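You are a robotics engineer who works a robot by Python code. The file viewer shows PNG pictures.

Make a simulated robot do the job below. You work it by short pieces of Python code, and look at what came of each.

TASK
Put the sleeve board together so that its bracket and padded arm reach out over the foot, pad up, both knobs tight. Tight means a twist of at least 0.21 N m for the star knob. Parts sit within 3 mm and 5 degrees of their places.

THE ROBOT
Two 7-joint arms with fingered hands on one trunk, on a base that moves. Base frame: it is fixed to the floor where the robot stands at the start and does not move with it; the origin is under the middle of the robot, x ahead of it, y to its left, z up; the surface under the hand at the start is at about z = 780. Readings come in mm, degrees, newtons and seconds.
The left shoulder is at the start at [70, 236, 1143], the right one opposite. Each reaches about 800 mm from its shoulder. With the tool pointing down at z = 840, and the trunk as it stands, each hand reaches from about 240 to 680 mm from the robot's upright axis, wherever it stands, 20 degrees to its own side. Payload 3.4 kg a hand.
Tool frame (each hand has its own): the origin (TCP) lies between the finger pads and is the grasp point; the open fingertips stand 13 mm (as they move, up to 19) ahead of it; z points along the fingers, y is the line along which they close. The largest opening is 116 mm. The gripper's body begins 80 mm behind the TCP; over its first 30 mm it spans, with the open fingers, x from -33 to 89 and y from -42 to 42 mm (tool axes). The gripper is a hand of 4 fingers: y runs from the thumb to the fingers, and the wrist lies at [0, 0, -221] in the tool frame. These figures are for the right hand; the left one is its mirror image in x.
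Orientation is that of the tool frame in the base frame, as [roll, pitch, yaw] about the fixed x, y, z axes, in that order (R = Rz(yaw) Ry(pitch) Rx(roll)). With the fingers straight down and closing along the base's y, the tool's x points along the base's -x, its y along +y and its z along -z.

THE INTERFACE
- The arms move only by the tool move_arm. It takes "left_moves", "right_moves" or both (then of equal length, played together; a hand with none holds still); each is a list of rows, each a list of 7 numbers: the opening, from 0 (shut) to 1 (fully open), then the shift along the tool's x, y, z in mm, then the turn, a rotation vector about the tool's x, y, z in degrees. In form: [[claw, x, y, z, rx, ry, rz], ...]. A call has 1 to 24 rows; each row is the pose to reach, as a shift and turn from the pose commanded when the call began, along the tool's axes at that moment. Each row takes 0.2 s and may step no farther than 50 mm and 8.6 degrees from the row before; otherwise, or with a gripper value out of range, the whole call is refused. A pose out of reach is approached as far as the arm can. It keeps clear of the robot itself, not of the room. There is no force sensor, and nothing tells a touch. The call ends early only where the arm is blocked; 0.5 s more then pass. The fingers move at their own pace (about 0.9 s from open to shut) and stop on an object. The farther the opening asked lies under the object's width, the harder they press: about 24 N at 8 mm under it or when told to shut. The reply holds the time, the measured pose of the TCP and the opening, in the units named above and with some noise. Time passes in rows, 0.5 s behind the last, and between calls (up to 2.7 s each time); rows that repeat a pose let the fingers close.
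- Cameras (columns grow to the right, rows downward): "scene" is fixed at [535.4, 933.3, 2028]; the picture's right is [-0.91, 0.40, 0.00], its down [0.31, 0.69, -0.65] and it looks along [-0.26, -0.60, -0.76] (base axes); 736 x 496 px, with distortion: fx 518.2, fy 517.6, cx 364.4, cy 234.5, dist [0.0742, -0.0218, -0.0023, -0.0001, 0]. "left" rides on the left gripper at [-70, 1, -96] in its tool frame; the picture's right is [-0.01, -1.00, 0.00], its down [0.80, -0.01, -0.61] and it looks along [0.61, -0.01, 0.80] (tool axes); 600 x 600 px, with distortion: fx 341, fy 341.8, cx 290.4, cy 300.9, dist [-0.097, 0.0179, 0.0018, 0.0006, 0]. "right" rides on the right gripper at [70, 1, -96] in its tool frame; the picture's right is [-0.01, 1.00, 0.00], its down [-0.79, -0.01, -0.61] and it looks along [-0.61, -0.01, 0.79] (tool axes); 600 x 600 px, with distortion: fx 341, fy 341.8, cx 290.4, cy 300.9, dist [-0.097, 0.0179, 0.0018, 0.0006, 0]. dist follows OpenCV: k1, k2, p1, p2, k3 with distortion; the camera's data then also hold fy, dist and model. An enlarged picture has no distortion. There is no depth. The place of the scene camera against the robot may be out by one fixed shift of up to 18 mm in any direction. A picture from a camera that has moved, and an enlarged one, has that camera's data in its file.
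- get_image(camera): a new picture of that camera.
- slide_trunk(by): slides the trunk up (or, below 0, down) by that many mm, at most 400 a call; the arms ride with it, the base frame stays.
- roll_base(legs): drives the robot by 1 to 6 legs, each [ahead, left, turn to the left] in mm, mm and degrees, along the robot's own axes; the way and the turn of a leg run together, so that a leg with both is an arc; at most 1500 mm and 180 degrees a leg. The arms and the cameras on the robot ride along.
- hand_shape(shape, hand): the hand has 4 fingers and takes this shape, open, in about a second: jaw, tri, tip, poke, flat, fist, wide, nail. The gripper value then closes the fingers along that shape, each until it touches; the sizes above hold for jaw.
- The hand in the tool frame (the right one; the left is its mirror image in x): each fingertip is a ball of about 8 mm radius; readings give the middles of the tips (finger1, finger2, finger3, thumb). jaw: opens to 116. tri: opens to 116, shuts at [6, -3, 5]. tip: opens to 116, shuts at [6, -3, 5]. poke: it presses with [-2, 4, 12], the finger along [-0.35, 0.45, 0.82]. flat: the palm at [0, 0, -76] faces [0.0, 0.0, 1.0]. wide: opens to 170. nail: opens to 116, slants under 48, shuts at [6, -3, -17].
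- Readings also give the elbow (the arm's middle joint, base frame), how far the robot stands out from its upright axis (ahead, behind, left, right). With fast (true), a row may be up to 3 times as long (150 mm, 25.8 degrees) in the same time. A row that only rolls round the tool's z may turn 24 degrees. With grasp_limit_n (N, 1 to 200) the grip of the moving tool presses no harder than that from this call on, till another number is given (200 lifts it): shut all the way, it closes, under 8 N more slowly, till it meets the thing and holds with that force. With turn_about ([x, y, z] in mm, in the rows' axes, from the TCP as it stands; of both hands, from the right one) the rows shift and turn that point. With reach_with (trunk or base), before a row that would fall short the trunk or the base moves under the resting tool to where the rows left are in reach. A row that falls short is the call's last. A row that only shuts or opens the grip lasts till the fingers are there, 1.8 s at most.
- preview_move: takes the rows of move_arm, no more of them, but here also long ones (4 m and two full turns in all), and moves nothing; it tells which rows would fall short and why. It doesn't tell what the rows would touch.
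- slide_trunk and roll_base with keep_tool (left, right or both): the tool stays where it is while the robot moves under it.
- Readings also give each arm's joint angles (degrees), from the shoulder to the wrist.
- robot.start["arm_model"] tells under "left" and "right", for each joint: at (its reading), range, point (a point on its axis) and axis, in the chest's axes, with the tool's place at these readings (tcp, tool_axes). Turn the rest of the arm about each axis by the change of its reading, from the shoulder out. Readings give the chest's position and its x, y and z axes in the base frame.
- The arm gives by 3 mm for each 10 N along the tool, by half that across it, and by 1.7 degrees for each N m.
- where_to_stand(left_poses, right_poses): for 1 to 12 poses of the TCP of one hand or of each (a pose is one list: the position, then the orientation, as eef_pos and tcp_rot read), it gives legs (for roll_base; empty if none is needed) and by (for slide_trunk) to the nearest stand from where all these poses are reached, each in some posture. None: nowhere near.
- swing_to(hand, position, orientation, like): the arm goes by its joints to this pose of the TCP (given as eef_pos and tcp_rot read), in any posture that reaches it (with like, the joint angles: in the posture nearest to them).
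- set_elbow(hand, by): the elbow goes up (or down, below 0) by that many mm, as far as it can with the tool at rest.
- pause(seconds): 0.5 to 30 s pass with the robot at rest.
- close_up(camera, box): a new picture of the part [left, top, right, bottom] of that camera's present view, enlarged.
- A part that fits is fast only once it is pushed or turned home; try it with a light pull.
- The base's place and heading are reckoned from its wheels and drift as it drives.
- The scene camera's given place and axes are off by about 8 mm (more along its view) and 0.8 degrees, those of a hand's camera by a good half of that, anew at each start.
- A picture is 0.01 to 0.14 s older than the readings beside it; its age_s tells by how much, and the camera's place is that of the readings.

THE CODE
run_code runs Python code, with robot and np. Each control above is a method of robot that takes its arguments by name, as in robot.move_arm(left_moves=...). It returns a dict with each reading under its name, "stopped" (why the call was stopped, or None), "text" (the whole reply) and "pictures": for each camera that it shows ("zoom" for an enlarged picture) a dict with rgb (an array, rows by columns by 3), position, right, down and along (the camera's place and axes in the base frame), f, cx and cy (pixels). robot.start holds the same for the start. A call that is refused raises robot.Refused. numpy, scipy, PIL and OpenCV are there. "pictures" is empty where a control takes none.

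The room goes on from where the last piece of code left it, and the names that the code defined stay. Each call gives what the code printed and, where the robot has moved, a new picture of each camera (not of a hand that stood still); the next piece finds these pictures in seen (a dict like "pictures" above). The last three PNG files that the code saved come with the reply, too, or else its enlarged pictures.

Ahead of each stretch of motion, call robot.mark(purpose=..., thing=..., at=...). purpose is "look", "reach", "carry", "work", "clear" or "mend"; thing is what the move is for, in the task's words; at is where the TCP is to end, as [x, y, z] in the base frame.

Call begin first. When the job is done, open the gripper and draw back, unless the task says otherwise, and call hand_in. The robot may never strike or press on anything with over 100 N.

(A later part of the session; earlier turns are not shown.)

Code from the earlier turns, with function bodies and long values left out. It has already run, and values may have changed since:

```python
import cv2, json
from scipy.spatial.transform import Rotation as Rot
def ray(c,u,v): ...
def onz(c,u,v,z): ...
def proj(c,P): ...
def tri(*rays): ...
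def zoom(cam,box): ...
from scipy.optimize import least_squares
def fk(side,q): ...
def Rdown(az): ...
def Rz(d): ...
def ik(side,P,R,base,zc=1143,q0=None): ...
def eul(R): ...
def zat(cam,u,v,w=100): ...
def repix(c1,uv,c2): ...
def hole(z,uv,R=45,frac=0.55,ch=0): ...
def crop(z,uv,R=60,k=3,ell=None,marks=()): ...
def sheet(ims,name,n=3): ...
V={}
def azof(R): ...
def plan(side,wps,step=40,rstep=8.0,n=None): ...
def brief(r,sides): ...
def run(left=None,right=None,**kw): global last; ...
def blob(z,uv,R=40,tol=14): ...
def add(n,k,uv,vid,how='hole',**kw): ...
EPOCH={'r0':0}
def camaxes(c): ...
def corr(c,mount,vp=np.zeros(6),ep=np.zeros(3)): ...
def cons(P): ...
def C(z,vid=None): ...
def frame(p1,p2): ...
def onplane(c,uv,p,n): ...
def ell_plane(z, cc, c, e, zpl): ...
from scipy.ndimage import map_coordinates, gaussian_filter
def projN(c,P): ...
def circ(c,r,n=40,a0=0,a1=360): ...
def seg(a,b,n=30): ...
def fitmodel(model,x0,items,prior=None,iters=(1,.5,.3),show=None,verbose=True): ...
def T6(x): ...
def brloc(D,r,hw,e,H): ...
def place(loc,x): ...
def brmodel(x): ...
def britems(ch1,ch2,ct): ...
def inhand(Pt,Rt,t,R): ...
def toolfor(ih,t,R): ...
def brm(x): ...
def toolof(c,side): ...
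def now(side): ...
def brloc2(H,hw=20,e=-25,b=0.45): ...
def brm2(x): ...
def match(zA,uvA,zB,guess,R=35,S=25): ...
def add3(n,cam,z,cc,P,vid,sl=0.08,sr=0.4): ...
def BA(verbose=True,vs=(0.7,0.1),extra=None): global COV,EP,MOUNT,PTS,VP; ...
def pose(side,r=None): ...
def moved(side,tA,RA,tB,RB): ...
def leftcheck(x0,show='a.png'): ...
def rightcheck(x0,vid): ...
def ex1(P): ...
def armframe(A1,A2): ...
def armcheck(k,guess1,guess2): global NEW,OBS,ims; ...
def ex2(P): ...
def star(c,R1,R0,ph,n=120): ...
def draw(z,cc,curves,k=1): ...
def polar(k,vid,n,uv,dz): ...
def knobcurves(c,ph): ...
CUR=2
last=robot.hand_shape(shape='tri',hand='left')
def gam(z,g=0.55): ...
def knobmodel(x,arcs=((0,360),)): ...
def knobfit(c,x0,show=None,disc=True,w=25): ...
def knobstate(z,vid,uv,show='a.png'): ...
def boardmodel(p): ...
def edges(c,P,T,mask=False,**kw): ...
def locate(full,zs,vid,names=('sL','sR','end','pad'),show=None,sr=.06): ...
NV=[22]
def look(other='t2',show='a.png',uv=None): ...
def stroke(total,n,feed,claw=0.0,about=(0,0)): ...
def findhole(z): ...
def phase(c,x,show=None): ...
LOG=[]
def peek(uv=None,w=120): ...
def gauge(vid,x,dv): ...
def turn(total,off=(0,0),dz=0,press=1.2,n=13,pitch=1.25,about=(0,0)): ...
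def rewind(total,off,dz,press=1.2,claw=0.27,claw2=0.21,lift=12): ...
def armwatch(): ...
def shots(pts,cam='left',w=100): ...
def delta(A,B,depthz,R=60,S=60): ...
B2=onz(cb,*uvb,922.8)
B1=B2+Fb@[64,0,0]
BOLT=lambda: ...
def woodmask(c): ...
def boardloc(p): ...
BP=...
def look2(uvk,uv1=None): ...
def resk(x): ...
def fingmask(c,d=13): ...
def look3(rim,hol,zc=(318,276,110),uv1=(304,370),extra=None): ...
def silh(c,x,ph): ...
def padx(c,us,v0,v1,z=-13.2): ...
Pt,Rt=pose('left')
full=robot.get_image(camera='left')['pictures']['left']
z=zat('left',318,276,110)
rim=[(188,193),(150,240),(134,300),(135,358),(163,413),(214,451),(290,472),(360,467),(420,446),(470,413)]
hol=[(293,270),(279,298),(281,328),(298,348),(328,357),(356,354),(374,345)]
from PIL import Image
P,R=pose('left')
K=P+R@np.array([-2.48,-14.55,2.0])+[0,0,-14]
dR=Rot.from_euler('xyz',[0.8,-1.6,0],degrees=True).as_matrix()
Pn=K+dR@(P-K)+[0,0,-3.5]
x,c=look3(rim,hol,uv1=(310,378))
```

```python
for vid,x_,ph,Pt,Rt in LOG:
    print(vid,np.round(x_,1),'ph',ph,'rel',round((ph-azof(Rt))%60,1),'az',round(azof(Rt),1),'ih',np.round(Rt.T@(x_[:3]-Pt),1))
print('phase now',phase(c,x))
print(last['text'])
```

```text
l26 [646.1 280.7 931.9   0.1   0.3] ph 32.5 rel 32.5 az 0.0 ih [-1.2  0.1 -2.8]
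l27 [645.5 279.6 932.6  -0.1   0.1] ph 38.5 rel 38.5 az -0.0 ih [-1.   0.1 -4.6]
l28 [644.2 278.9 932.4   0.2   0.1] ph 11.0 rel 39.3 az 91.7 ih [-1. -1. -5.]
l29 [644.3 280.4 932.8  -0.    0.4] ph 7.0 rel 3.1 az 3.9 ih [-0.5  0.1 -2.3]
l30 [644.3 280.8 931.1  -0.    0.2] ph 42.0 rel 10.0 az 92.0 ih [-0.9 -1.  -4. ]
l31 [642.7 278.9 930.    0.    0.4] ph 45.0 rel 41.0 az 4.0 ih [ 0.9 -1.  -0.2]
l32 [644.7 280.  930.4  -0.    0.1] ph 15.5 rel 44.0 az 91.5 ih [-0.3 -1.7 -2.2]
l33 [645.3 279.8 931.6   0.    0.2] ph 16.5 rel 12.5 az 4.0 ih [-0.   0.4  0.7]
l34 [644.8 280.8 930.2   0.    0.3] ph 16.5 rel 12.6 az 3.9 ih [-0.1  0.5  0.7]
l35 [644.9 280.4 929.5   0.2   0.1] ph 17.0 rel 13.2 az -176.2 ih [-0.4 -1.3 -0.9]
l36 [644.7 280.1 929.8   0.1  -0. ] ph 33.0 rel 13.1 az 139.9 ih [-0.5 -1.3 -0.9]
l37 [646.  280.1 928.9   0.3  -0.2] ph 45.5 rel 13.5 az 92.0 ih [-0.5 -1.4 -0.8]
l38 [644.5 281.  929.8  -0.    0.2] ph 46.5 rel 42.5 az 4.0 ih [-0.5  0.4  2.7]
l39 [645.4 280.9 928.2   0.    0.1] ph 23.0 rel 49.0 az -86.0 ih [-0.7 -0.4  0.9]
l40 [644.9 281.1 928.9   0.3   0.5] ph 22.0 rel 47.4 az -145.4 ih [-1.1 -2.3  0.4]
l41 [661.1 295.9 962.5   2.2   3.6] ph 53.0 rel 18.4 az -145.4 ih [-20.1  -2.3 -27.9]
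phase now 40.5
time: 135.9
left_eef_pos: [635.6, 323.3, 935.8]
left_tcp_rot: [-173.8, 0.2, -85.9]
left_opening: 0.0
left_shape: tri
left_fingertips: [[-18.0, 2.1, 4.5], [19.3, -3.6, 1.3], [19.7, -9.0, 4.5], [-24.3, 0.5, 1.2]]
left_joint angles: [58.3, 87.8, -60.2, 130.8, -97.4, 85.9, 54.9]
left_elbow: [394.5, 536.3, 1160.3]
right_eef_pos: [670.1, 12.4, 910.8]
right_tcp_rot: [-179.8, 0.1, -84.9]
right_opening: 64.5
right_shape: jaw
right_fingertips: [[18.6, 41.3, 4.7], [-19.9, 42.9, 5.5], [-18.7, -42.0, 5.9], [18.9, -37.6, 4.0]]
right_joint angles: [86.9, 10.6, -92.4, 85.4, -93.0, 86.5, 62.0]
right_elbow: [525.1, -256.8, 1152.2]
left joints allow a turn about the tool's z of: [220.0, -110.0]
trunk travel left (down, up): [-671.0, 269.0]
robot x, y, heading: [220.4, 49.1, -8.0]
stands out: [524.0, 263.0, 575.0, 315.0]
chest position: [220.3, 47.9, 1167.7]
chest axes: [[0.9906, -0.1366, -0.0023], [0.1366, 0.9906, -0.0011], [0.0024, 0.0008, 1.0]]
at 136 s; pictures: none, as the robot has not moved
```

```python
P,R=pose('left')
K=P+R@np.array([-2.5,-14.5,1.94])+[-0.6,-0.2,0]
ex=np.array([R[0,0],R[1,0],0]); ey=np.array([R[0,1],R[1,1],0]); ey/=np.linalg.norm(ey); up=np.array([0,0,1.])
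az0=azof(R)
Pc=K+up*21
Rl=Rdown(az0+3)
Rh=R@Rot.from_rotvec(Rot.from_matrix(R.T@Rl).as_rotvec()*0.4).as_matrix()
wps=[(P+ey*2,R,0.03),(P+ey*7-ex*1+up*1.5,R,0.03),(P+ey*9-ex*1.5+up*9,R,0.03),(P+ey*6-ex*1.5+up*19,Rh,0.06),((P+Pc)/2+up*10.5,Rl,0.18),(Pc,Rdown(az0+10),0.27)]
rows=plan('left',wps,n=1)
Rend=Rdown(az0+10)
for i in range(1,5):
    Ri=Rdown(az0+10+(4-(az0+10))*i/4)
    rows.append(rows[5][:4]+[float(v) for v in Rot.from_matrix(R.T@Ri).as_rotvec(degrees=True)])
print(np.round(rows,1)); print(Pc)
print(robot.preview_move(left_moves=rows)['text'])
```

```text
[[  0.   -0.    2.   -0.2   0.    0.    0. ]
 [  0.   -1.    6.8  -2.2   0.    0.    0. ]
 [  0.   -1.6   8.   -9.9   0.    0.    0. ]
 [  0.1  -1.6   3.9 -19.5  -2.5   0.1  -1.2]
 [  0.2  -1.3  -9.2 -19.9  -6.2   0.1  -3. ]
 [  0.3  -2.5 -16.1 -19.   -6.2  -0.2 -10. ]
 [  0.3  -2.5 -16.1 -19.   -6.1  -1.3 -29.9]
 [  0.3  -2.5 -16.1 -19.   -5.9  -2.4 -49.9]
 [  0.3  -2.5 -16.1 -19.   -5.6  -3.5 -69.8]
 [  0.3  -2.5 -16.1 -19.   -5.1  -4.6 -89.7]]
[650.2 326.4 954.7]
every row is in reach
left fingertips at the last pose, as now bent (base frame): [[630.0, 323.0, 950.0], [667.0, 332.0, 954.0], [667.0, 337.0, 950.0], [625.0, 324.0, 953.0]]
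at 136 s; pictures: scene
```

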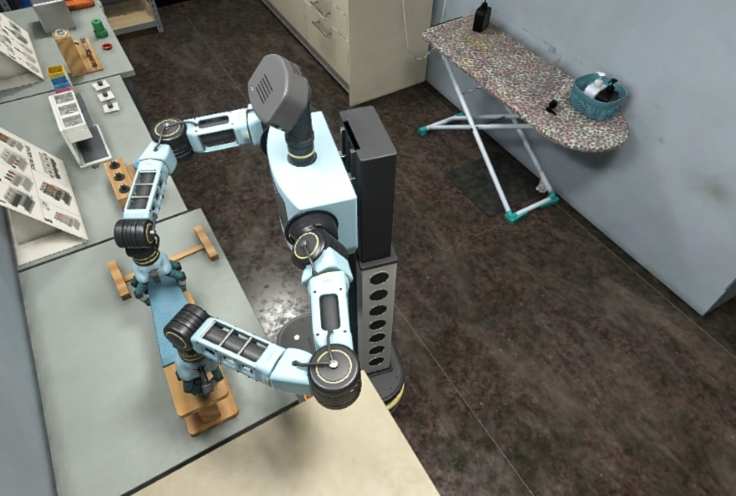

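```python
robot.mark(purpose='clear',thing='second star knob',at=[float(v) for v in Pc])
run(left=plan('left',[(P+ey*2,R,0.03),(P+ey*7-ex*1+up*1.5,R,0.03),(P+ey*9-ex*1.5+up*6,R,0.03)],n=1))
z=zat('left',335,285,140)
Image.fromarray(gam(z,.5)).save('a.png')
```

```text
t 137.1 stopped None base [220.3, 49.1, -8.0] chest [220.0, 47.8, 1168.5]
left [626.1, 324.0, 941.0] [-173.8, 0.3, -85.9] az -85.90 open 3.4 q [58.5, 89.7, -59.7, 132.8, -96.3, 85.9, 55.3] tips [[-19.2, 9.9, 4.5], [18.5, 10.3, 4.7], [18.7, -11.0, 4.8], [-20.2, -8.6, 2.8]]
["left joints allow a turn about the tool's z of: [220.0, -110.0]"]
at 137 s; pictures: scene, left, a.png
```

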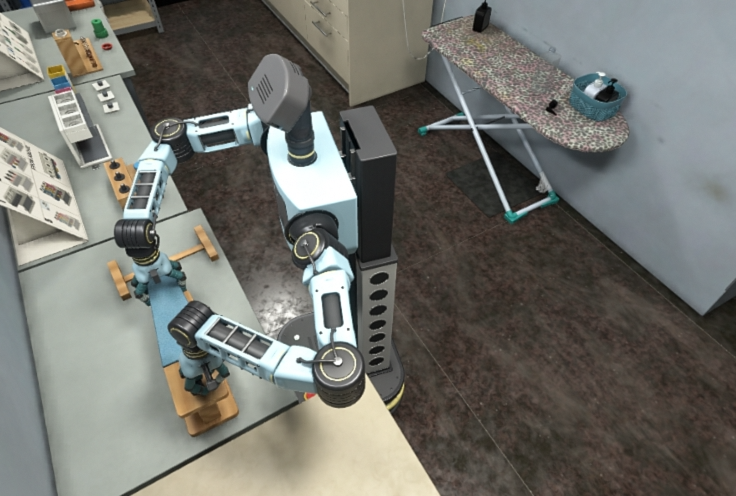

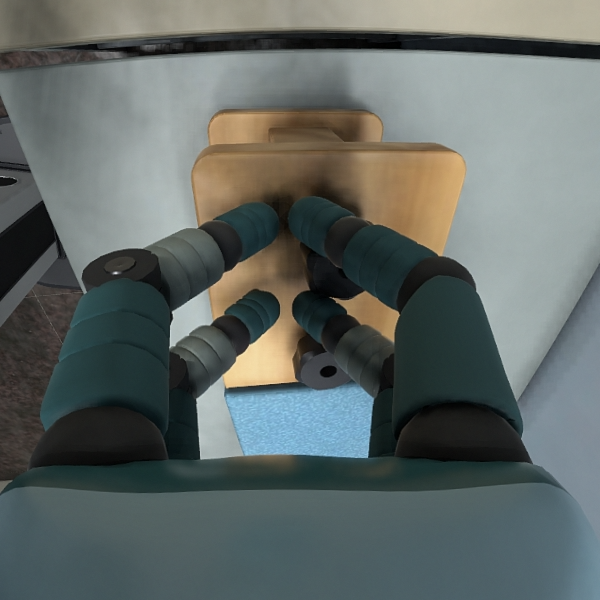

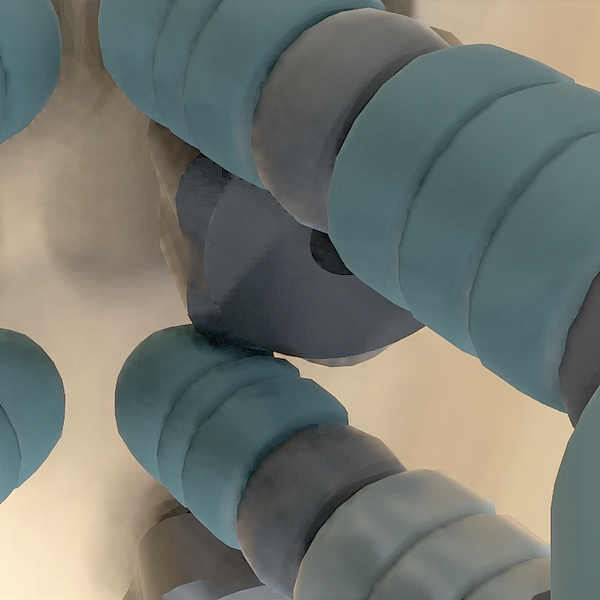

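```python
rim2=[(232,178),(212,210),(205,245),(210,285),(232,322),(268,347),(315,358),(365,351),(405,333)]
hol2=[(313,232),(311,248),(318,265),(335,274),(351,274)]
x,c=look3(rim2,hol2,zc=(335,285,140),uv1=(327,371))
```

```text
[('sL', 19, -0.0, 0.1), ('sR', 25, 0.0, 0.7), ('end', 40, 0.0, 1.1)]
view [-0.02  2.1   0.28 -0.   -0.   -0.01]
[('disc', 80, 0.0, 1.0), ('hole', 30, -0.0, 0.3)]
[('hole', 48, -0.5, 0.8), ('disc', 73, 0.0, 1.1)]
[652.24 327.04 933.91   1.75   4.41] in hand [ -0.41 -24.03   9.91] tool [627.37 324.78 941.14] 
top - tip [ 1.53 -1.46 11.11] bottom - tip [ 0.07 -0.89 -7.82] 
knob 1 from B2 [63.42 -0.88  7.08]
at 137 s; pictures: b.png
```

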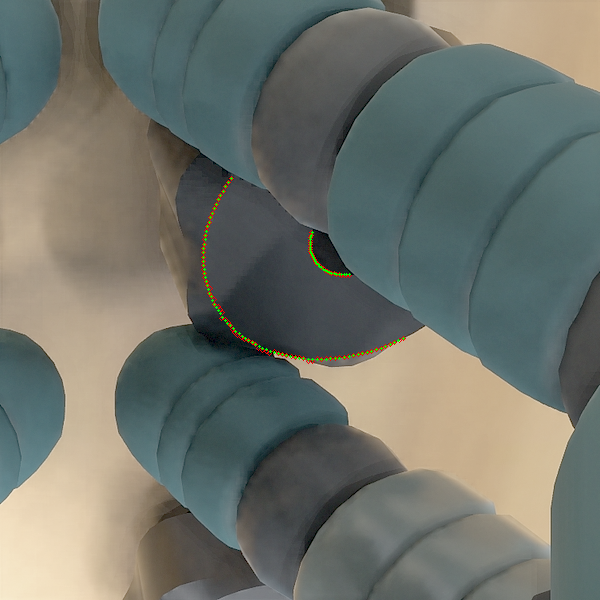

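```python
P,R=pose('left'); az0=azof(R)
Pc=P+np.array([23.4,2.8,14.0])
Rl=Rdown(az0+3)
Rh=R@Rot.from_rotvec(Rot.from_matrix(R.T@Rl).as_rotvec()*0.4).as_matrix()
wps=[(P+up*8,R,0.03),(P+np.array([3,0.5,14.5]),Rh,0.06),(P+np.array([14,2,15]),Rl,0.18),(Pc,Rdown(az0+10),0.27)]
rows=plan('left',wps,n=1)
for i in range(1,5):
    Ri=Rdown(az0+10+(4-(az0+10))*i/4)
    rows.append(rows[3][:4]+[float(v) for v in Rot.from_matrix(R.T@Ri).as_rotvec(degrees=True)])
robot.mark(purpose='reach',thing='second star knob',at=[float(Pc[0]),float(Pc[1]),935.0])
run(left=rows)
z=zat('left',290,262,140)
Image.fromarray(gam(z,.5)).save('a.png')
```

```text
t 139.4 stopped None base [220.4, 49.1, -8.0] chest [220.7, 47.3, 1167.7]
left [650.9, 328.2, 953.8] [-179.9, -0.3, 4.2] az 4.20 open 31.4 q [58.6, 81.4, -55.1, 121.9, -92.3, 95.3, 141.1] tips [[-18.3, 22.5, 5.0], [19.2, 23.4, 5.3], [18.7, -23.4, 3.5], [-18.2, -24.2, 4.3]]
["left joints allow a turn about the tool's z of: [310.0, -30.0]"]
at 139 s; pictures: scene, left, a.png
```

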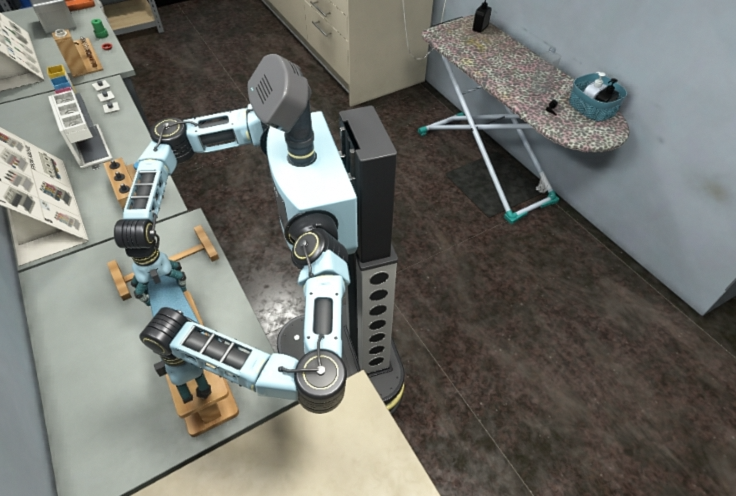

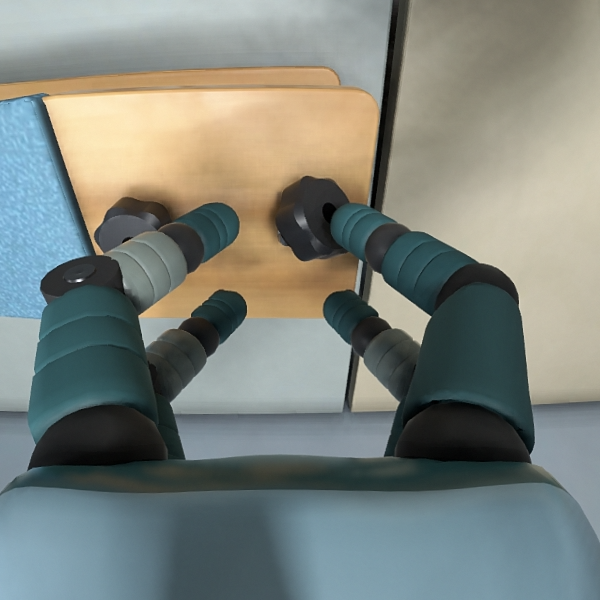

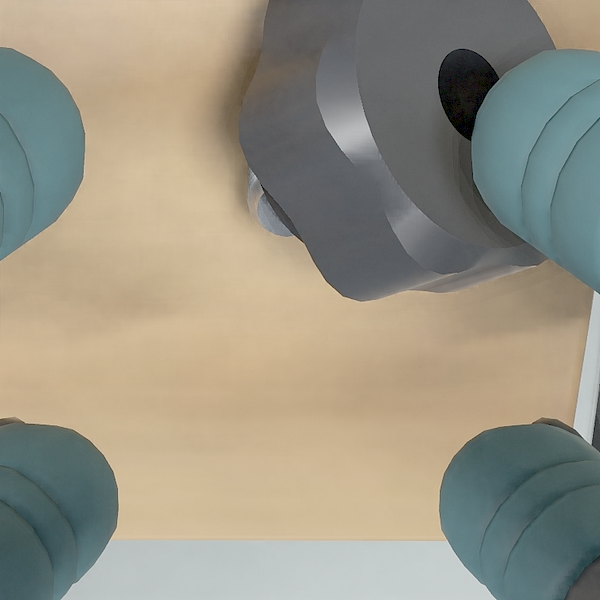

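```python
vid='l%d'%NV[0]; NV[0]+=1; EPOCH[vid]=2
full=robot.get_image(camera='left')['pictures']['left']; full['cam']='left'; V[vid]=full
z=V[vid+'z']=zat('left',315,220,110)
Image.fromarray(gam(z,.5)).save('a.png')
s=zat('scene',195,392,100); Image.fromarray(gam(s,.6)).save('b.png')
r_=robot.get_image(camera='right')['pictures']['right']; Image.fromarray(r_['rgb']).save('c.png')
print(vid)
```

```text
l57
at 139 s; pictures: a.png, b.png, c.png
```

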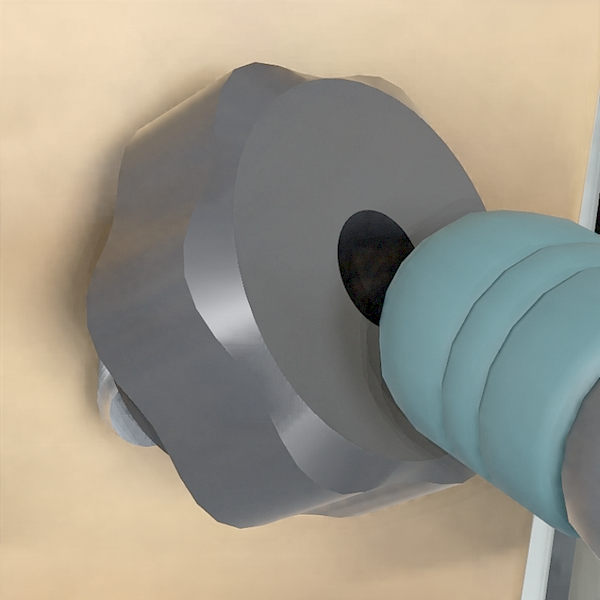

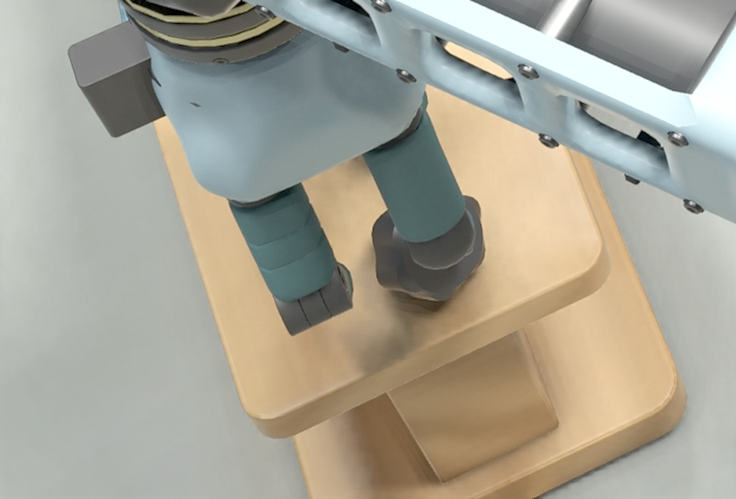

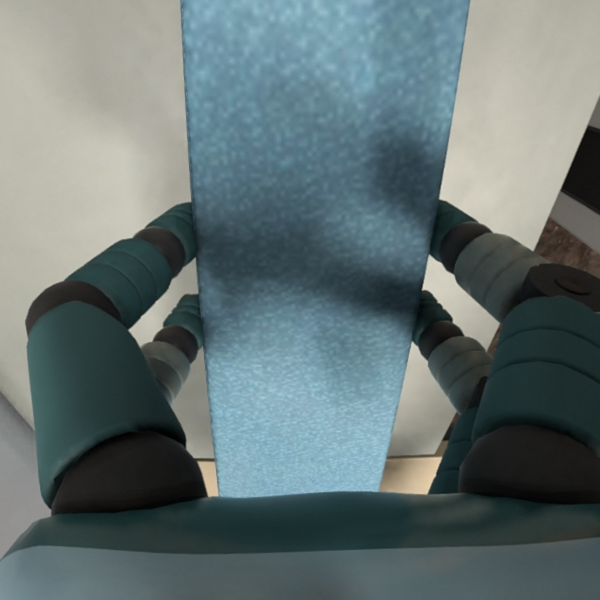

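```python
locate(full,[],vid,names=('sL','sR','end','pad'),show='b.png')
c=C(z,vid)
rimA=[(484,207),(455,155),(415,110),(375,85),(335,78),(290,90),(255,125),(237,175),(235,235),(250,300),(280,365),(330,425),(385,456),(430,460)]
holA=[(413,246),(395,220),(370,209),(347,218),(337,248),(343,285),(360,311),(378,324)]
def rk(x):
    t,R=T6(np.r_[x,0]); return np.array([np.linalg.norm(onplane(c,uv,t,R[:,2])-t)-r for L,r in ((rimA,14),(holA,4.23)) for uv in L])
for t0 in ((-35,0),(35,0),(0,-35),(-30,-30),(0,35)):
    s_=least_squares(rk,np.r_[onz(c,375,268,932),t0]); t,R=T6(np.r_[s_.x,0]); print(np.round(s_.x,2),'n',np.round(R[:,2],3),round(s_.cost,3))
```

```text
[('sL', 37, 0.0, 0.2), ('sR', 70, -0.0, 0.7)]
view [ 1.06  0.07  1.42  0.02 -0.01  0.06]
[634.3 343.3 929.9 -35.5 -48.4] n [-0.6  0.6  0.5] 0.168
[634.5 342.6 930.7  47.7  11.6] n [ 0.1 -0.7  0.7] 4.364
[634.3 343.3 929.9 -35.5 -48.4] n [-0.6  0.6  0.5] 0.168
[634.3 343.3 929.9 -35.5 -48.4] n [-0.6  0.6  0.5] 0.168
[634.5 342.6 930.7  47.7  11.6] n [ 0.1 -0.7  0.7] 4.364
at 139 s; pictures: b.png
```

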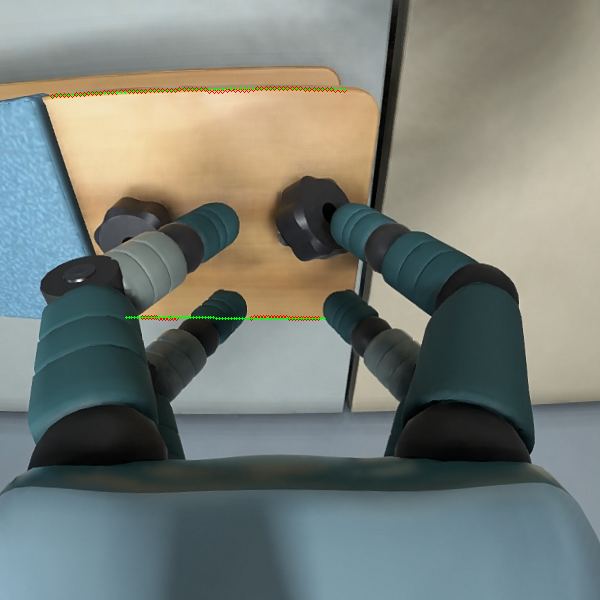

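```python
print(BP); print(EP, CUR, MOUNT)
cf=C(full,vid); M=boardmodel(BP)
im=draw(full,cf,[(M[k][0],(255,0,0)) for k in M]+[(circ(B2,2.97)[0],(0,255,0)),(circ(B1+[0,0,5.9],14)[0],(0,255,0))],k=2)
Image.fromarray(im).save('a.png')
```

```text
[ 55.3 -56.3 -35.7  95.    0. ]
{0: array([ 0.2, -0.2,  0.3]), 1: array([ 0.4, -0.4,  0.2]), 2: array([0., 0., 0.])} 2 {'scene': array([ 7.6, -4.1,  2.7,  0. ,  0.7,  0.4,  0.1]), 'left': array([ 1.9,  3.1, -2.1,  0.1, -0. ,  0.6, -0. ]), 'right': array([-6.5,  0.1,  5.1, -0.6,  0.1,  0.6,  0. ])}
at 139 s; pictures: a.png
```

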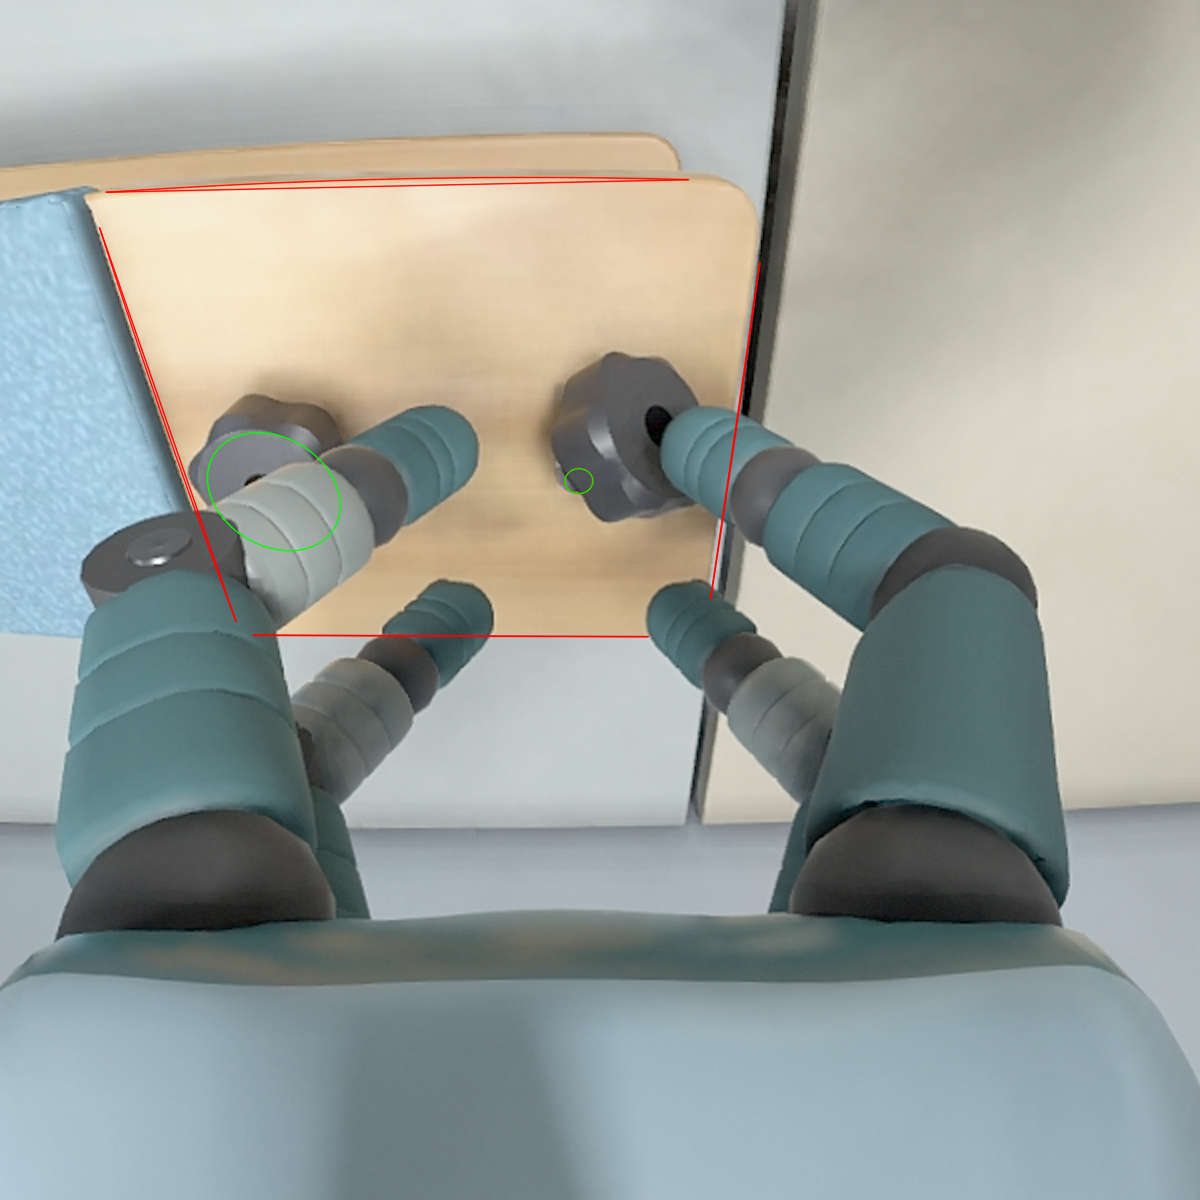

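```python
locate(full,[],vid,names=('sL','sR'))
def locate2(full,vid,names=('sL','sR','end'),sr=.06,show=None):
    c0=C(full); pos=c0['position']; M=boardmodel(BP); v0=np.zeros(6)
    def model(v):
        R=Rot.from_rotvec(np.radians(v[3:])).as_matrix()
        return {k:((P-pos-v[:3])@R+pos,T@R) for k,(P,T) in M.items()}
    v=fitmodel(model,v0,[(c0,e,dict(w=4,sm=0.6,sig=0.6,ming=3)) for e in names],prior=lambda v:np.repeat(v/np.array([1.5]*3+[sr]*3),3)/1.7,iters=(1.2,1,.6,.3),show=show)
    print(v); return v
c=C(z,vid)
s_=least_squares(rk,[634.3,343.3,929.9,-35.5,-48.4]); xk=s_.x; print(xk)
cg=dict(c,rgb=gam(c,.5)); t,Rk=T6(np.r_[xk,0])
def ang(L): 
    a=np.unwrap([np.arctan2(*(Rk.T@(onplane(c,uv,t,Rk[:,2])-t))[[1,0]]) for uv in L]); return np.degrees(a.min()),np.degrees(a.max())
ar,ah=ang(rimA),ang(holA)
mod=lambda x: place({'disc':circ((0,0,0),14,80,*ar),'hole':circ((0,0,0),4.22,30,*ah)},np.r_[x,0])
xk=fitmodel(mod,xk,[(cg,n,dict(w=6,ch=[.33]*3,ming=.5)) for n in ('disc','hole')],iters=(1,.6,.5))
t,Rk=T6(np.r_[xk,0]); print(xk,Rk[:,2],np.degrees(np.arccos(Rk[2,2])))
# lobe tips on the star's upper edge
for uv in [(255,62),(184,265),(345,494)]:
    p=Rk.T@(onplane(c,uv,t-2.2*Rk[:,2],Rk[:,2])-t); print('upper',p,np.hypot(*p[:2]),np.degrees(np.arctan2(p[1],p[0]))%60)
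for d in (11,13,15,17):
    print(d,[ (round(np.hypot(*p[:2]),1),round(np.degrees(np.arctan2(p[1],p[0]))%60)) for p in [Rk.T@(onplane(c,uv,t-d*Rk[:,2],Rk[:,2])-t) for uv in [(125,145),(87,310),(235,527)]]])
```

```text
[('sL', 37, 0.0, 0.2), ('sR', 70, -0.0, 0.7)]
view [ 1.06  0.07  1.42  0.02 -0.01  0.06]
[634.3 343.3 929.9 -35.6 -48.4]
[('disc', 78, 0.2, 0.6), ('hole', 30, -1.5, 0.3)]
[634.3 343.3 930.  -35.2 -48.6] [-0.6  0.6  0.5] 57.30242052529528
upper [-12.9 -10.7  -2.2] 16.732834468578464 39.6742409421706
upper [  4.4 -16.2  -2.2] 16.798899889215956 45.19724351665734
upper [16.6 -0.8 -2.2] 16.658797040134914 57.31110987018153
11 [(np.float64(17.4), 1), (np.float64(18.5), 46), (np.float64(18.1), 49)]
13 [(np.float64(16.9), 55), (np.float64(16.9), 44), (np.float64(17.0), 54)]
15 [(np.float64(16.6), 48), (np.float64(15.3), 42), (np.float64(16.1), 60)]
17 [(np.float64(16.5), 41), (np.float64(13.7), 38), (np.float64(15.3), 6)]
at 139 s; pictures: none, as the robot has not moved
```

```python
def kcurves(t,Rk,ph,hub=9):
    L=[(circ((0,0,0),14,60)[0],(255,0,0)),(circ((0,0,0),4.23,30)[0],(255,0,0)),(star((0,0,-2.2),17,14.8,ph),(0,255,0)),(star((0,0,-13),17,14.8,ph),(0,255,255)),(circ((0,0,-18.7),hub,40)[0],(255,255,0)),(circ((0,0,-15),14,40)[0],(255,0,255))]
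    return [(P@Rk.T+t,col) for P,col in L]
cur=kcurves(t,Rk,47)+[(circ(B2,2.97)[0],(255,255,255)),(circ(B2-[0,0,13.1],4)[0],(255,255,255))]
s=zat('scene',203,392,50); cs=C(s)
sheet([draw(z,c,cur,k=1)],'a.png',1)
Image.fromarray(draw(s,cs,cur+[(M[k][0],(255,0,0)) for k in M],k=1)).save('b.png')
Image.fromarray(gam(s,.5)).save('c.png')
for nm,p in (('hub',(0,0,-18.7)),('com',(0,0,-8))): print(nm,t+Rk@np.array(p))
for P_,_ in cur[:6]: print(np.round(P_[np.argmin(P_[:,2])],1),np.round(P_[np.argmax(P_[:,2])],1))
```

```text
hub [645.8 332.5 919.9]
com [639.2 338.6 925.7]
[628.3 347.9 918.2] [640.3 338.6 941.8]
[632.5 344.7 926.4] [636.1 341.8 933.6]
[627.3 346.2 914.8] [644.  337.7 942.8]
[633.9 340.  909. ] [650.6 331.5 937. ]
[642.2 335.8 912.3] [649.3 329.1 927.5]
[638.  339.8 910.1] [649.  329.4 933.7]
at 139 s; pictures: a.png, b.png, c.png
```

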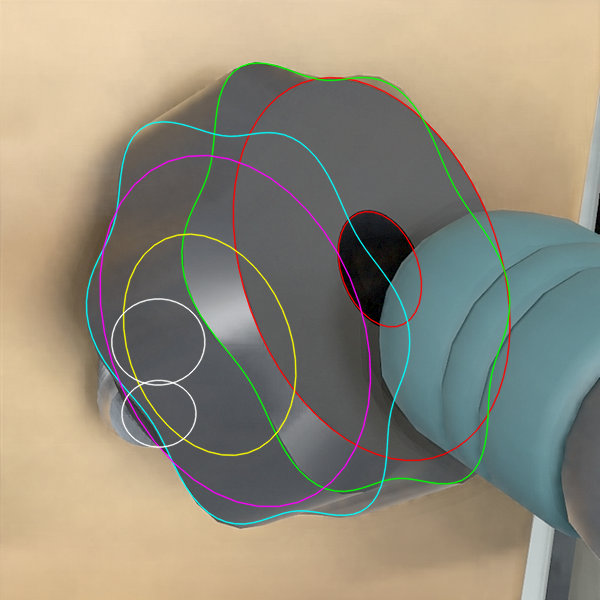

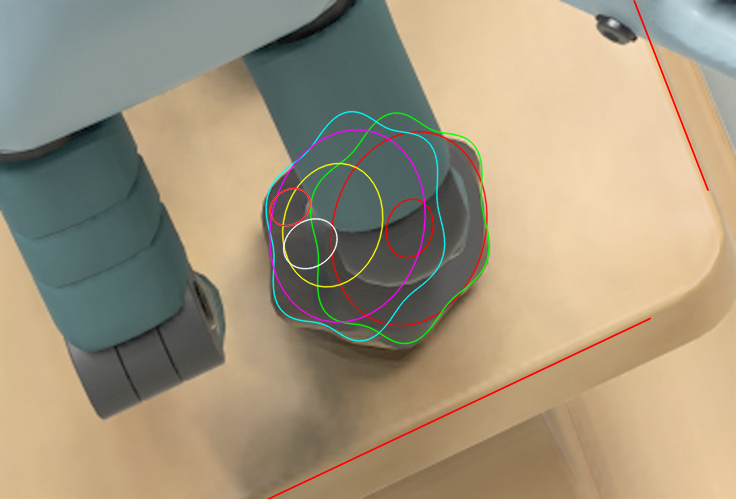

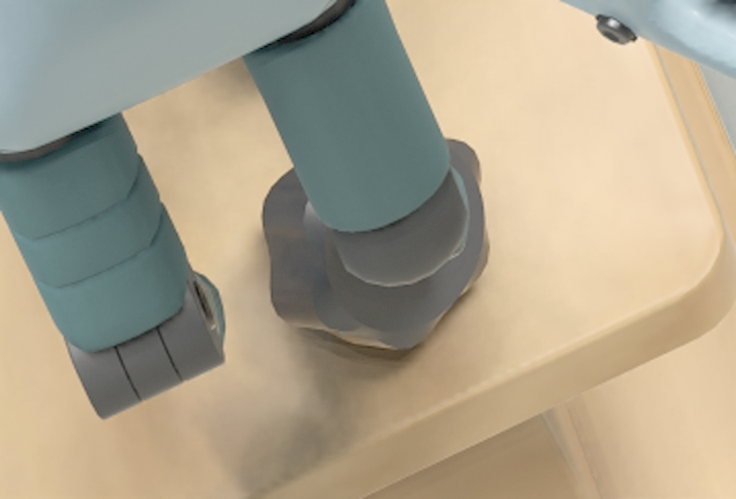

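```python
n_=Rk[:,2]
# refine the lobe phase from the silhouette
g_=gaussian_filter(gam(c,0.5).astype(np.float32),(1.5,1.5,0)); gy,gx=np.gradient(g_,axis=(0,1)); sc=[]
for ph in np.arange(30,65,1.):
    s0=0
    for dz in (2.2,13):
        uv=projN(c,star((0,0,-dz),17,14.8,ph,240)@Rk.T+t); tt=np.roll(uv,-1,0)-np.roll(uv,1,0); tt/=np.linalg.norm(tt,axis=1)[:,None]
        m=np.sqrt(sum((map_coordinates(gx[...,k],uv[:,::-1].T,order=1)*-tt[:,1]+map_coordinates(gy[...,k],uv[:,::-1].T,order=1)*tt[:,0])**2 for k in range(3)))
        s0+=np.minimum(m,6).sum()
    sc.append(s0)
phk=30+np.argmax(gaussian_filter(np.array(sc),1)); print('phase',phk)
for k in range(6):
    a=np.radians(phk+30+60*k); d=Rk@[np.cos(a),np.sin(a),0]; a2=a-np.pi/6; 
    print('valley',np.round(d,2).tolist(),'lobe lower edge',np.round(t+Rk@[17*np.cos(a2),17*np.sin(a2),-13],1))
vs=[Rk@[np.cos(np.radians(phk+30+60*k)),np.sin(np.radians(phk+30+60*k)),0] for k in range(6)]
v=min(vs,key=lambda d:abs(d[2]))
P,R=pose('left'); off=VP[vid][:3]
opts={}
for name,sgn in (('far pair',1),('near pair',-1)):
    zt=-n_; yt=v.copy(); xt=np.cross(yt,zt)
    if np.sign(-xt[2])!=sgn: yt=-yt; xt=-xt
    Rg=np.c_[xt,yt,zt]; Pg=t-6.5*n_-Rg@[19*sgn,0,5]-off
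    opts[name]=(Pg,Rg); print(name,Pg,eul(Rg),azof(Rg))
    def row(Pq,Rq,cl=0.4): return [cl]+[float(a) for a in R.T@(Pq-P)]+[float(a) for a in Rot.from_matrix(R.T@Rq).as_rotvec(degrees=True)]
    if sgn==1: rows=[row(P+[0,0,30],R),row(P+[0,0,30],Rdown(-110)),row(P+[0,0,30],Rdown(-220)),row(Pg+35*n_+[0,0,10],Rg),row(Pg,Rg)]
    else: rows=[row(P+[0,0,30],R),row(Pg+35*n_+[0,0,10],Rg),row(Pg,Rg)]
    print(robot.preview_move(left_moves=rows)['text'])
print(robot.start['arm_model']['left'])
```

```text
phase 48
valley [0.56, 0.8, -0.22] lobe lower edge [655.3 346.1 926.7]
valley [-0.2, 0.55, -0.81] lobe lower edge [645.8 349.  912.9]
valley [-0.76, -0.25, -0.6] lobe lower edge [632.8 338.7 909.2]
valley [-0.56, -0.8, 0.22] lobe lower edge [629.3 325.4 919.2]
valley [0.2, -0.55, 0.81] lobe lower edge [638.8 322.5 933.1]
valley [0.76, 0.25, 0.6] lobe lower edge [651.7 332.9 936.8]
far pair [644.7 339.1 943.2] [-158.16122150673164, 54.41075774956426, 163.02291428060866] 163.0229142806087
left hand would fall short: row 3, 4, 5 (row 3: joint 7 at its end (1 is at the shoulder); short by 0.0 mm and 104.0 degrees; another posture of the arm reaches the last pose; with reach_with the robot looks for a place from which the rows are in reach)
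left fingertips at the last pose, as now bent (base frame): [[670.0, 351.0, 952.0], [648.0, 358.0, 921.0], [622.0, 322.0, 932.0], [642.0, 314.0, 961.0]]
near pair [644.7 339.1 943.2] [158.16122150673166, -54.410757749564254, -16.97708571939132] -16.977085719391322
every row is in reach
left fingertips at the last pose, as now bent (base frame): [[622.0, 321.0, 931.0], [644.0, 314.0, 962.0], [669.0, 352.0, 952.0], [649.0, 358.0, 922.0]]
{'at': [99.4, 44.58, -71.59, 85.57, -84.78, 115.26, -46.75], 'range': [[-66.0, 170.0], [-23.0, 147.0], [-147.0, 147.0], [2.0, 144.0], [-164.0, 164.0], [-115.0, 115.0], [-172.0, 172.0]], 'point': [[66.3, 168.8, 0.4], [66.3, 235.7, 0.4], [123.9, 293.3, 10.1], [275.7, 408.3, 45.0], [358.2, 369.7, 89.2], [493.7, 241.8, 178.0], [494.0, 241.8, 123.0]], 'axis': [[0.0, -1.0, -0.0003], [-0.1666, -0.0003, 0.986], [-0.7023, -0.7019, -0.1189], [0.3766, -0.2246, -0.8987], [-0.6566, 0.6197, -0.43], [0.685, 0.7285, 0.0038], [-0.0053, -0.0003, 1.0]], 'slides': [False, False, False, False, False, False, False], 'tcp': [494.9, 241.8, -43.4], 'tool_axes': [[-1.0, -0.0003, -0.0053], [-0.0003, 1.0, 0.0003], [0.0053, 0.0003, -1.0]]}
at 139 s; pictures: scene
```

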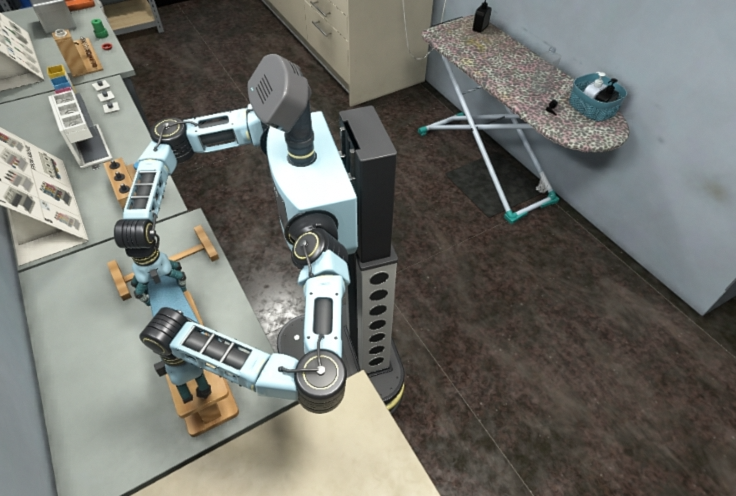

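```python
AM=robot.start['arm_model']['left']
def fk(q,chest=None):
    Rr=np.eye(3); tt=np.zeros(3); pts=[]
    for i in range(7):
        a=np.array(AM['axis'][i]); p=np.array(AM['point'][i]); Ri=Rot.from_rotvec(a/np.linalg.norm(a)*np.radians(q[i]-AM['at'][i])).as_matrix()
        pts.append(Rr@p+tt); tt=Rr@(p-Ri@p)+tt; Rr=Rr@Ri
    Pc_=np.array(last['chest position']); Rc=np.array(last['chest axes']).T
    return Rc@(Rr@np.array(AM['tcp'])+tt)+Pc_, Rc@Rr@np.array(AM['tool_axes']).T, [Rc@p+Pc_ for p in pts]
q0=np.array(last['left_joint angles']); print(fk(q0)[0],eul(fk(q0)[1]))
def ikpath(poses,q):
    q=q.copy()
    for Pq,Rq in poses:
        qp=q.copy()
        f=lambda qq: np.r_[fk(qq)[0]-Pq,5*Rot.from_matrix(Rq.T@fk(qq)[1]).as_rotvec(degrees=True),0.02*(qq-qp)]
        q=least_squares(f,q).x
    return q
from scipy.spatial.transform import Slerp
Pg,Rg=opts['far pair']
def seq(Pa,Ra,Pb,Rb,n=6):
    rv=Rot.from_matrix(Ra.T@Rb).as_rotvec(); return [(Pa+(Pb-Pa)*i/n,Ra@Rot.from_rotvec(rv*i/n).as_matrix()) for i in range(1,n+1)]
# level orientation that the tilt starts from
ax=np.cross([0,0,1.],n_); Rt_=Rot.from_rotvec(ax/np.linalg.norm(ax)*np.arccos(n_[2])).as_matrix()
Rlev=Rt_.T@Rg; print('level az',azof(Rlev))
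qa=q0.copy(); qa[6]-= (4.2-(azof(Rlev)-360)); print(qa)
qb=ikpath(seq(P+[0,0,30],Rlev,Pg+35*n_+[0,0,8],Rg),qa); print(qb,fk(qb)[2][3])
qc=ikpath(seq(Pg+35*n_,Rg,Pg,Rg,2),qb); print(qc,fk(qc)[2][3],fk(qc)[2][5])
```

```text
[647.4 327.  955.6] [-179.95308190200998, -0.5914134230724382, 4.286447472009617]
level az 151.6958335401367
[ 58.6  81.4 -55.1 121.9 -92.3  95.3 -71.4]
[  89.   130.8 -106.2  132.9  -50.9   35.4 -138.4] [ 192.8  516.2 1162.2]
[  88.   122.7 -111.1  131.2  -53.5   26.9 -137. ] [ 227.8  531.2 1161.3] [ 508.9  466.7 1062.8]
at 139 s; pictures: none, as the robot has not moved
```

```python
Pg,Rg=opts['far pair']
# ease the pinch line 4 degrees toward level, for the lower finger's clearance
cands=[Rg@Rz(a) for a in (4,-4)]; Rg=min(cands,key=lambda R_:abs(R_[2,1])); Pg=t-6.5*n_-Rg@[19,0,5]-off
Rlev=Rt_.T@Rg; tot=4.2-(azof(Rlev)-360); print(azof(Rlev),tot,Pg)
robot.mark(purpose='mend',thing='second star knob, which tipped off its bolt',at=[float(a) for a in Pg])
rows=[[0.27,0,0,-10,0,0,0],[0.30,0,0,-25,0,0,8]]+[[0.36,0,0,-25,0,0,8+(tot-8)*i/9] for i in range(1,10)]
run(left=rows)
run(left=plan('left',[(Pg+28*n_+[0,0,3],Rg,0.36)],rstep=7.5))
z2=zat('left',290,290,140); Image.fromarray(gam(z2,.5)).save('a.png')
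```

```text
147.6958335401367 216.50416645986328 [644.  338.  943.5]
t 142.1 stopped None base [220.4, 49.1, -8.0] chest [220.8, 47.3, 1167.7]
left [649.5, 326.0, 979.2] [180.0, 0.1, 147.3] az 147.30 open 42.0 q [56.9, 80.1, -48.2, 121.5, -90.1, 100.4, -75.4] tips [[-19.5, 28.9, 4.5], [19.9, 29.1, 5.6], [18.8, -29.3, 4.5], [-17.8, -28.9, 4.7]]
["left joints allow a turn about the tool's z of: [90.0, -240.0]"]
t 144.3 stopped None base [220.4, 49.1, -8.0] chest [219.4, 47.3, 1167.9]
left [624.6, 355.0, 961.1] [-163.3, 55.8, 156.9] az 156.90 open 42.0 q [82.3, 129.1, -104.4, 133.3, -44.8, 30.5, -148.1] tips [[-19.5, 28.9, 4.5], [19.9, 29.1, 5.6], [18.8, -29.3, 4.5], [-17.8, -28.9, 4.7]]
["left joints allow a turn about the tool's z of: [40.0, -360.0]"]
at 144 s; pictures: scene, left, a.png
```

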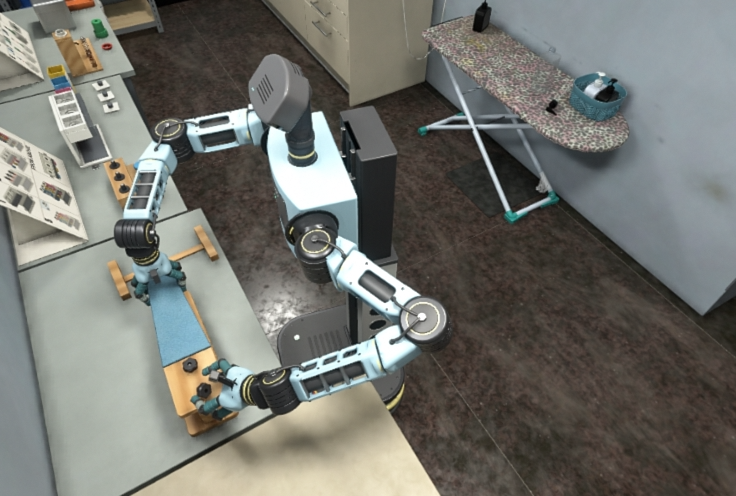

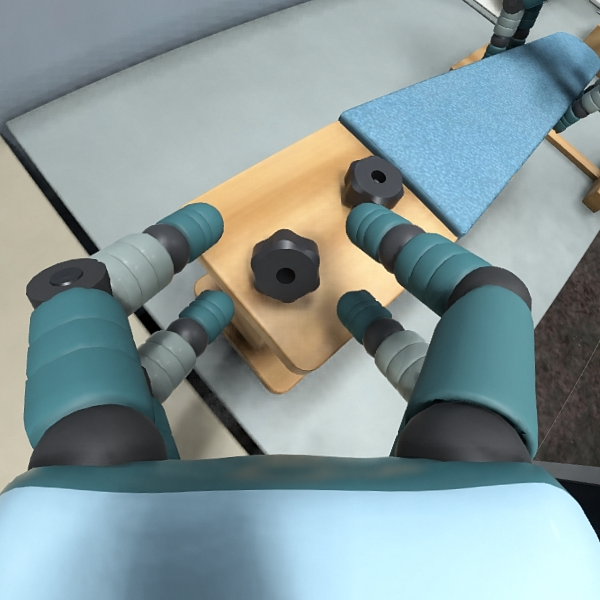

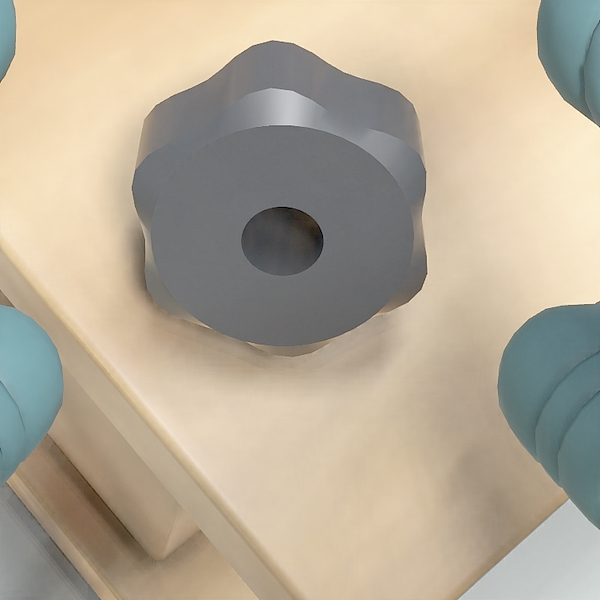

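```python
def toolcam(z):
    """the picture's camera, in the tool frame"""
    c=corr(z,MOUNT['left']); Pt,Rt=toolof(z,'left'); d=dict(c)
    d.update(position=Rt.T@(c['position']-Pt),right=Rt.T@c['right'],down=Rt.T@c['down'],along=Rt.T@c['along']); return d
Fl=np.diag([1.,-1,-1])
def inhand(x0,w=100,show='a.png',ph=None):
    """x0: top centre in the tool frame and two tilts"""
    full=robot.get_image(camera='left')['pictures']['left']; full['cam']='left'
    u,v=proj(toolcam(full),np.array(x0[:3])+[0,0,4]); z=zat('left',u,v,w); c=toolcam(z); cg=dict(c,rgb=gam(c,.5))
    def TR(x): return np.array(x[:3]),Rot.from_euler('xy',x[3:5],degrees=True).as_matrix()@Fl
    def mod(x):
        t,R=TR(x); return {k:(P@R.T+t,T@R.T) for k,(P,T) in {'disc':circ((0,0,0),14,90),'hole':circ((0,0,0),4.27,40)}.items()}
    x=np.array(x0,float)
    uv=findhole2(z,proj(c,x[:3])); x[:3]=onplane(c,uv,x[:3],np.array([0,0,1.]))
    x=np.r_[fitmodel(lambda y:mod(np.r_[y,x[3:]]),x[:3],[(cg,'hole',dict(w=14,ch=[.33]*3))],iters=(1,.5,.3),verbose=False),x[3:]]
    x=fitmodel(mod,x,[(cg,'hole',dict(w=6,ch=[.33]*3)),(cg,'disc',dict(w=12,ch=[.33]*3,ming=.5))],iters=(1,.6,.4,.3))
    t,R=TR(x)
    g_=gaussian_filter(cg['rgb'].astype(np.float32),(1.5,1.5,0)); gy,gx=np.gradient(g_,axis=(0,1)); sc=[]
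    for p in np.arange(0,60,1.):
        s0=0
        for dz in (2.2,13):
            uv=np.clip(projN(c,star((0,0,-dz),17,14.8,p,240)@R.T+t),1,598); tt=np.roll(uv,-1,0)-np.roll(uv,1,0); tt/=np.linalg.norm(tt,axis=1)[:,None]+1e-9
            m=np.sqrt(sum((map_coordinates(gx[...,k],uv[:,::-1].T,order=1)*-tt[:,1]+map_coordinates(gy[...,k],uv[:,::-1].T,order=1)*tt[:,0])**2 for k in range(3)))
            s0+=np.minimum(m,6).sum()
        sc.append(s0)
    p=float(np.argmax(gaussian_filter(np.array(sc),1.5,mode='wrap')))
    Image.fromarray(draw(z,c,kcurves(t,R,p)[:4])).save(show)
    with np.printoptions(precision=2): print('top in hand',t,'tilts',x[3:],'axis',R[:,2],'lobes (about the axis, from tool x)',(p+30)%60-30)
    return x,t,R,full
def findhole2(z,uv0,rad=90):
    g=cv2.GaussianBlur(z['rgb'].astype(np.float32).mean(2),(0,0),3); a=z['f']*4.27/150; b=a*0.8; N=int(a*1.4)+2
    k=np.zeros((2*N+1,2*N+1),np.float32); cv2.ellipse(k,(N,N),(int(a*1.35),int(b*1.35)),0,0,360,1,-1); k2=np.zeros_like(k); cv2.ellipse(k2,(N,N),(int(a),int(b)),0,0,360,1,-1); k=(k-k2)/(k-k2).sum()-k2/k2.sum()
    s=cv2.filter2D(np.log(g+5),-1,k); yy,xx=np.mgrid[:600,:600]; s[np.hypot(xx-uv0[0],yy-uv0[1])>rad]=-9
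    j=np.unravel_index(np.argmax(s),s.shape); return (j[1],j[0])
xh,th,Rh,full=inhand([21,0,28,0,0])
P,R=pose('left'); print('base',P+R@th,R@Rh[:,2])
```

```text
[('hole', 40, -1.2, 0.2), ('disc', 81, 0.1, 0.7)]
top in hand [15.19  0.06 29.33] tilts [ 0.27 -0.22] axis [ 0.  0. -1.] lobes (about the axis, from tool x) 4.0
base [637.1 341.6 932.1] [-0.6  0.6  0.5]
at 144 s; pictures: a.png
```

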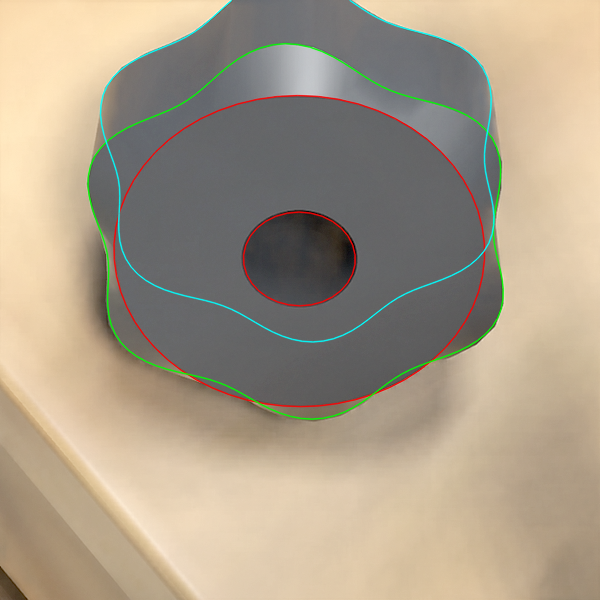

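```python
rows=[[0.34,-2.8,0.3,12,0,0,0],[0.33,-3.2,0.4,23,0,0,0],[0.33,-3.2,0.4,29.5,0,0,0]]
run(left=rows)
xh,th,Rh,full=inhand([18.4,-0.3,-0.2,0,0],w=130)
cT=toolcam(full)
def balls(cT,tips):
    L=[]
    for p in tips:
        p=np.array(p); d=p-cT['position']; d/=np.linalg.norm(d); a=np.cross(d,[0,1,0]); a/=np.linalg.norm(a); b=np.cross(d,a); th_=np.linspace(0,2*np.pi,40)
        L.append((p+8*(np.cos(th_)[:,None]*a+np.sin(th_)[:,None]*b),(255,0,0)))
    return L
zz=zat('left',288,285,220); Image.fromarray(draw(zz,toolcam(zz),balls(cT,last['left_fingertips']))).save('b.png')
s=zat('scene',205,390,70); Image.fromarray(gam(s,.55)).save('c.png')
```

```text
t 145.4 stopped None base [220.4, 49.1, -8.0] chest [219.6, 47.3, 1167.8]
left [646.7, 336.2, 948.2] [-163.3, 55.5, 156.9] az 156.90 open 37.1 q [80.1, 122.0, -104.8, 132.4, -47.2, 24.1, -144.6] tips [[-18.7, 27.2, 5.1], [18.2, 27.5, 4.7], [19.1, -27.1, 4.7], [-19.5, -27.3, 4.7]]
["left joints allow a turn about the tool's z of: [40.0, -360.0]"]
[('hole', 40, -1.2, 0.2), ('disc', 87, 0.1, 0.7)]
top in hand [19.62  0.45 -0.4 ] tilts [-0.01 -0.22] axis [ 0. -0. -1.] lobes (about the axis, from tool x) 3.0
at 145 s; pictures: scene, left, a.png, b.png, c.png
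```

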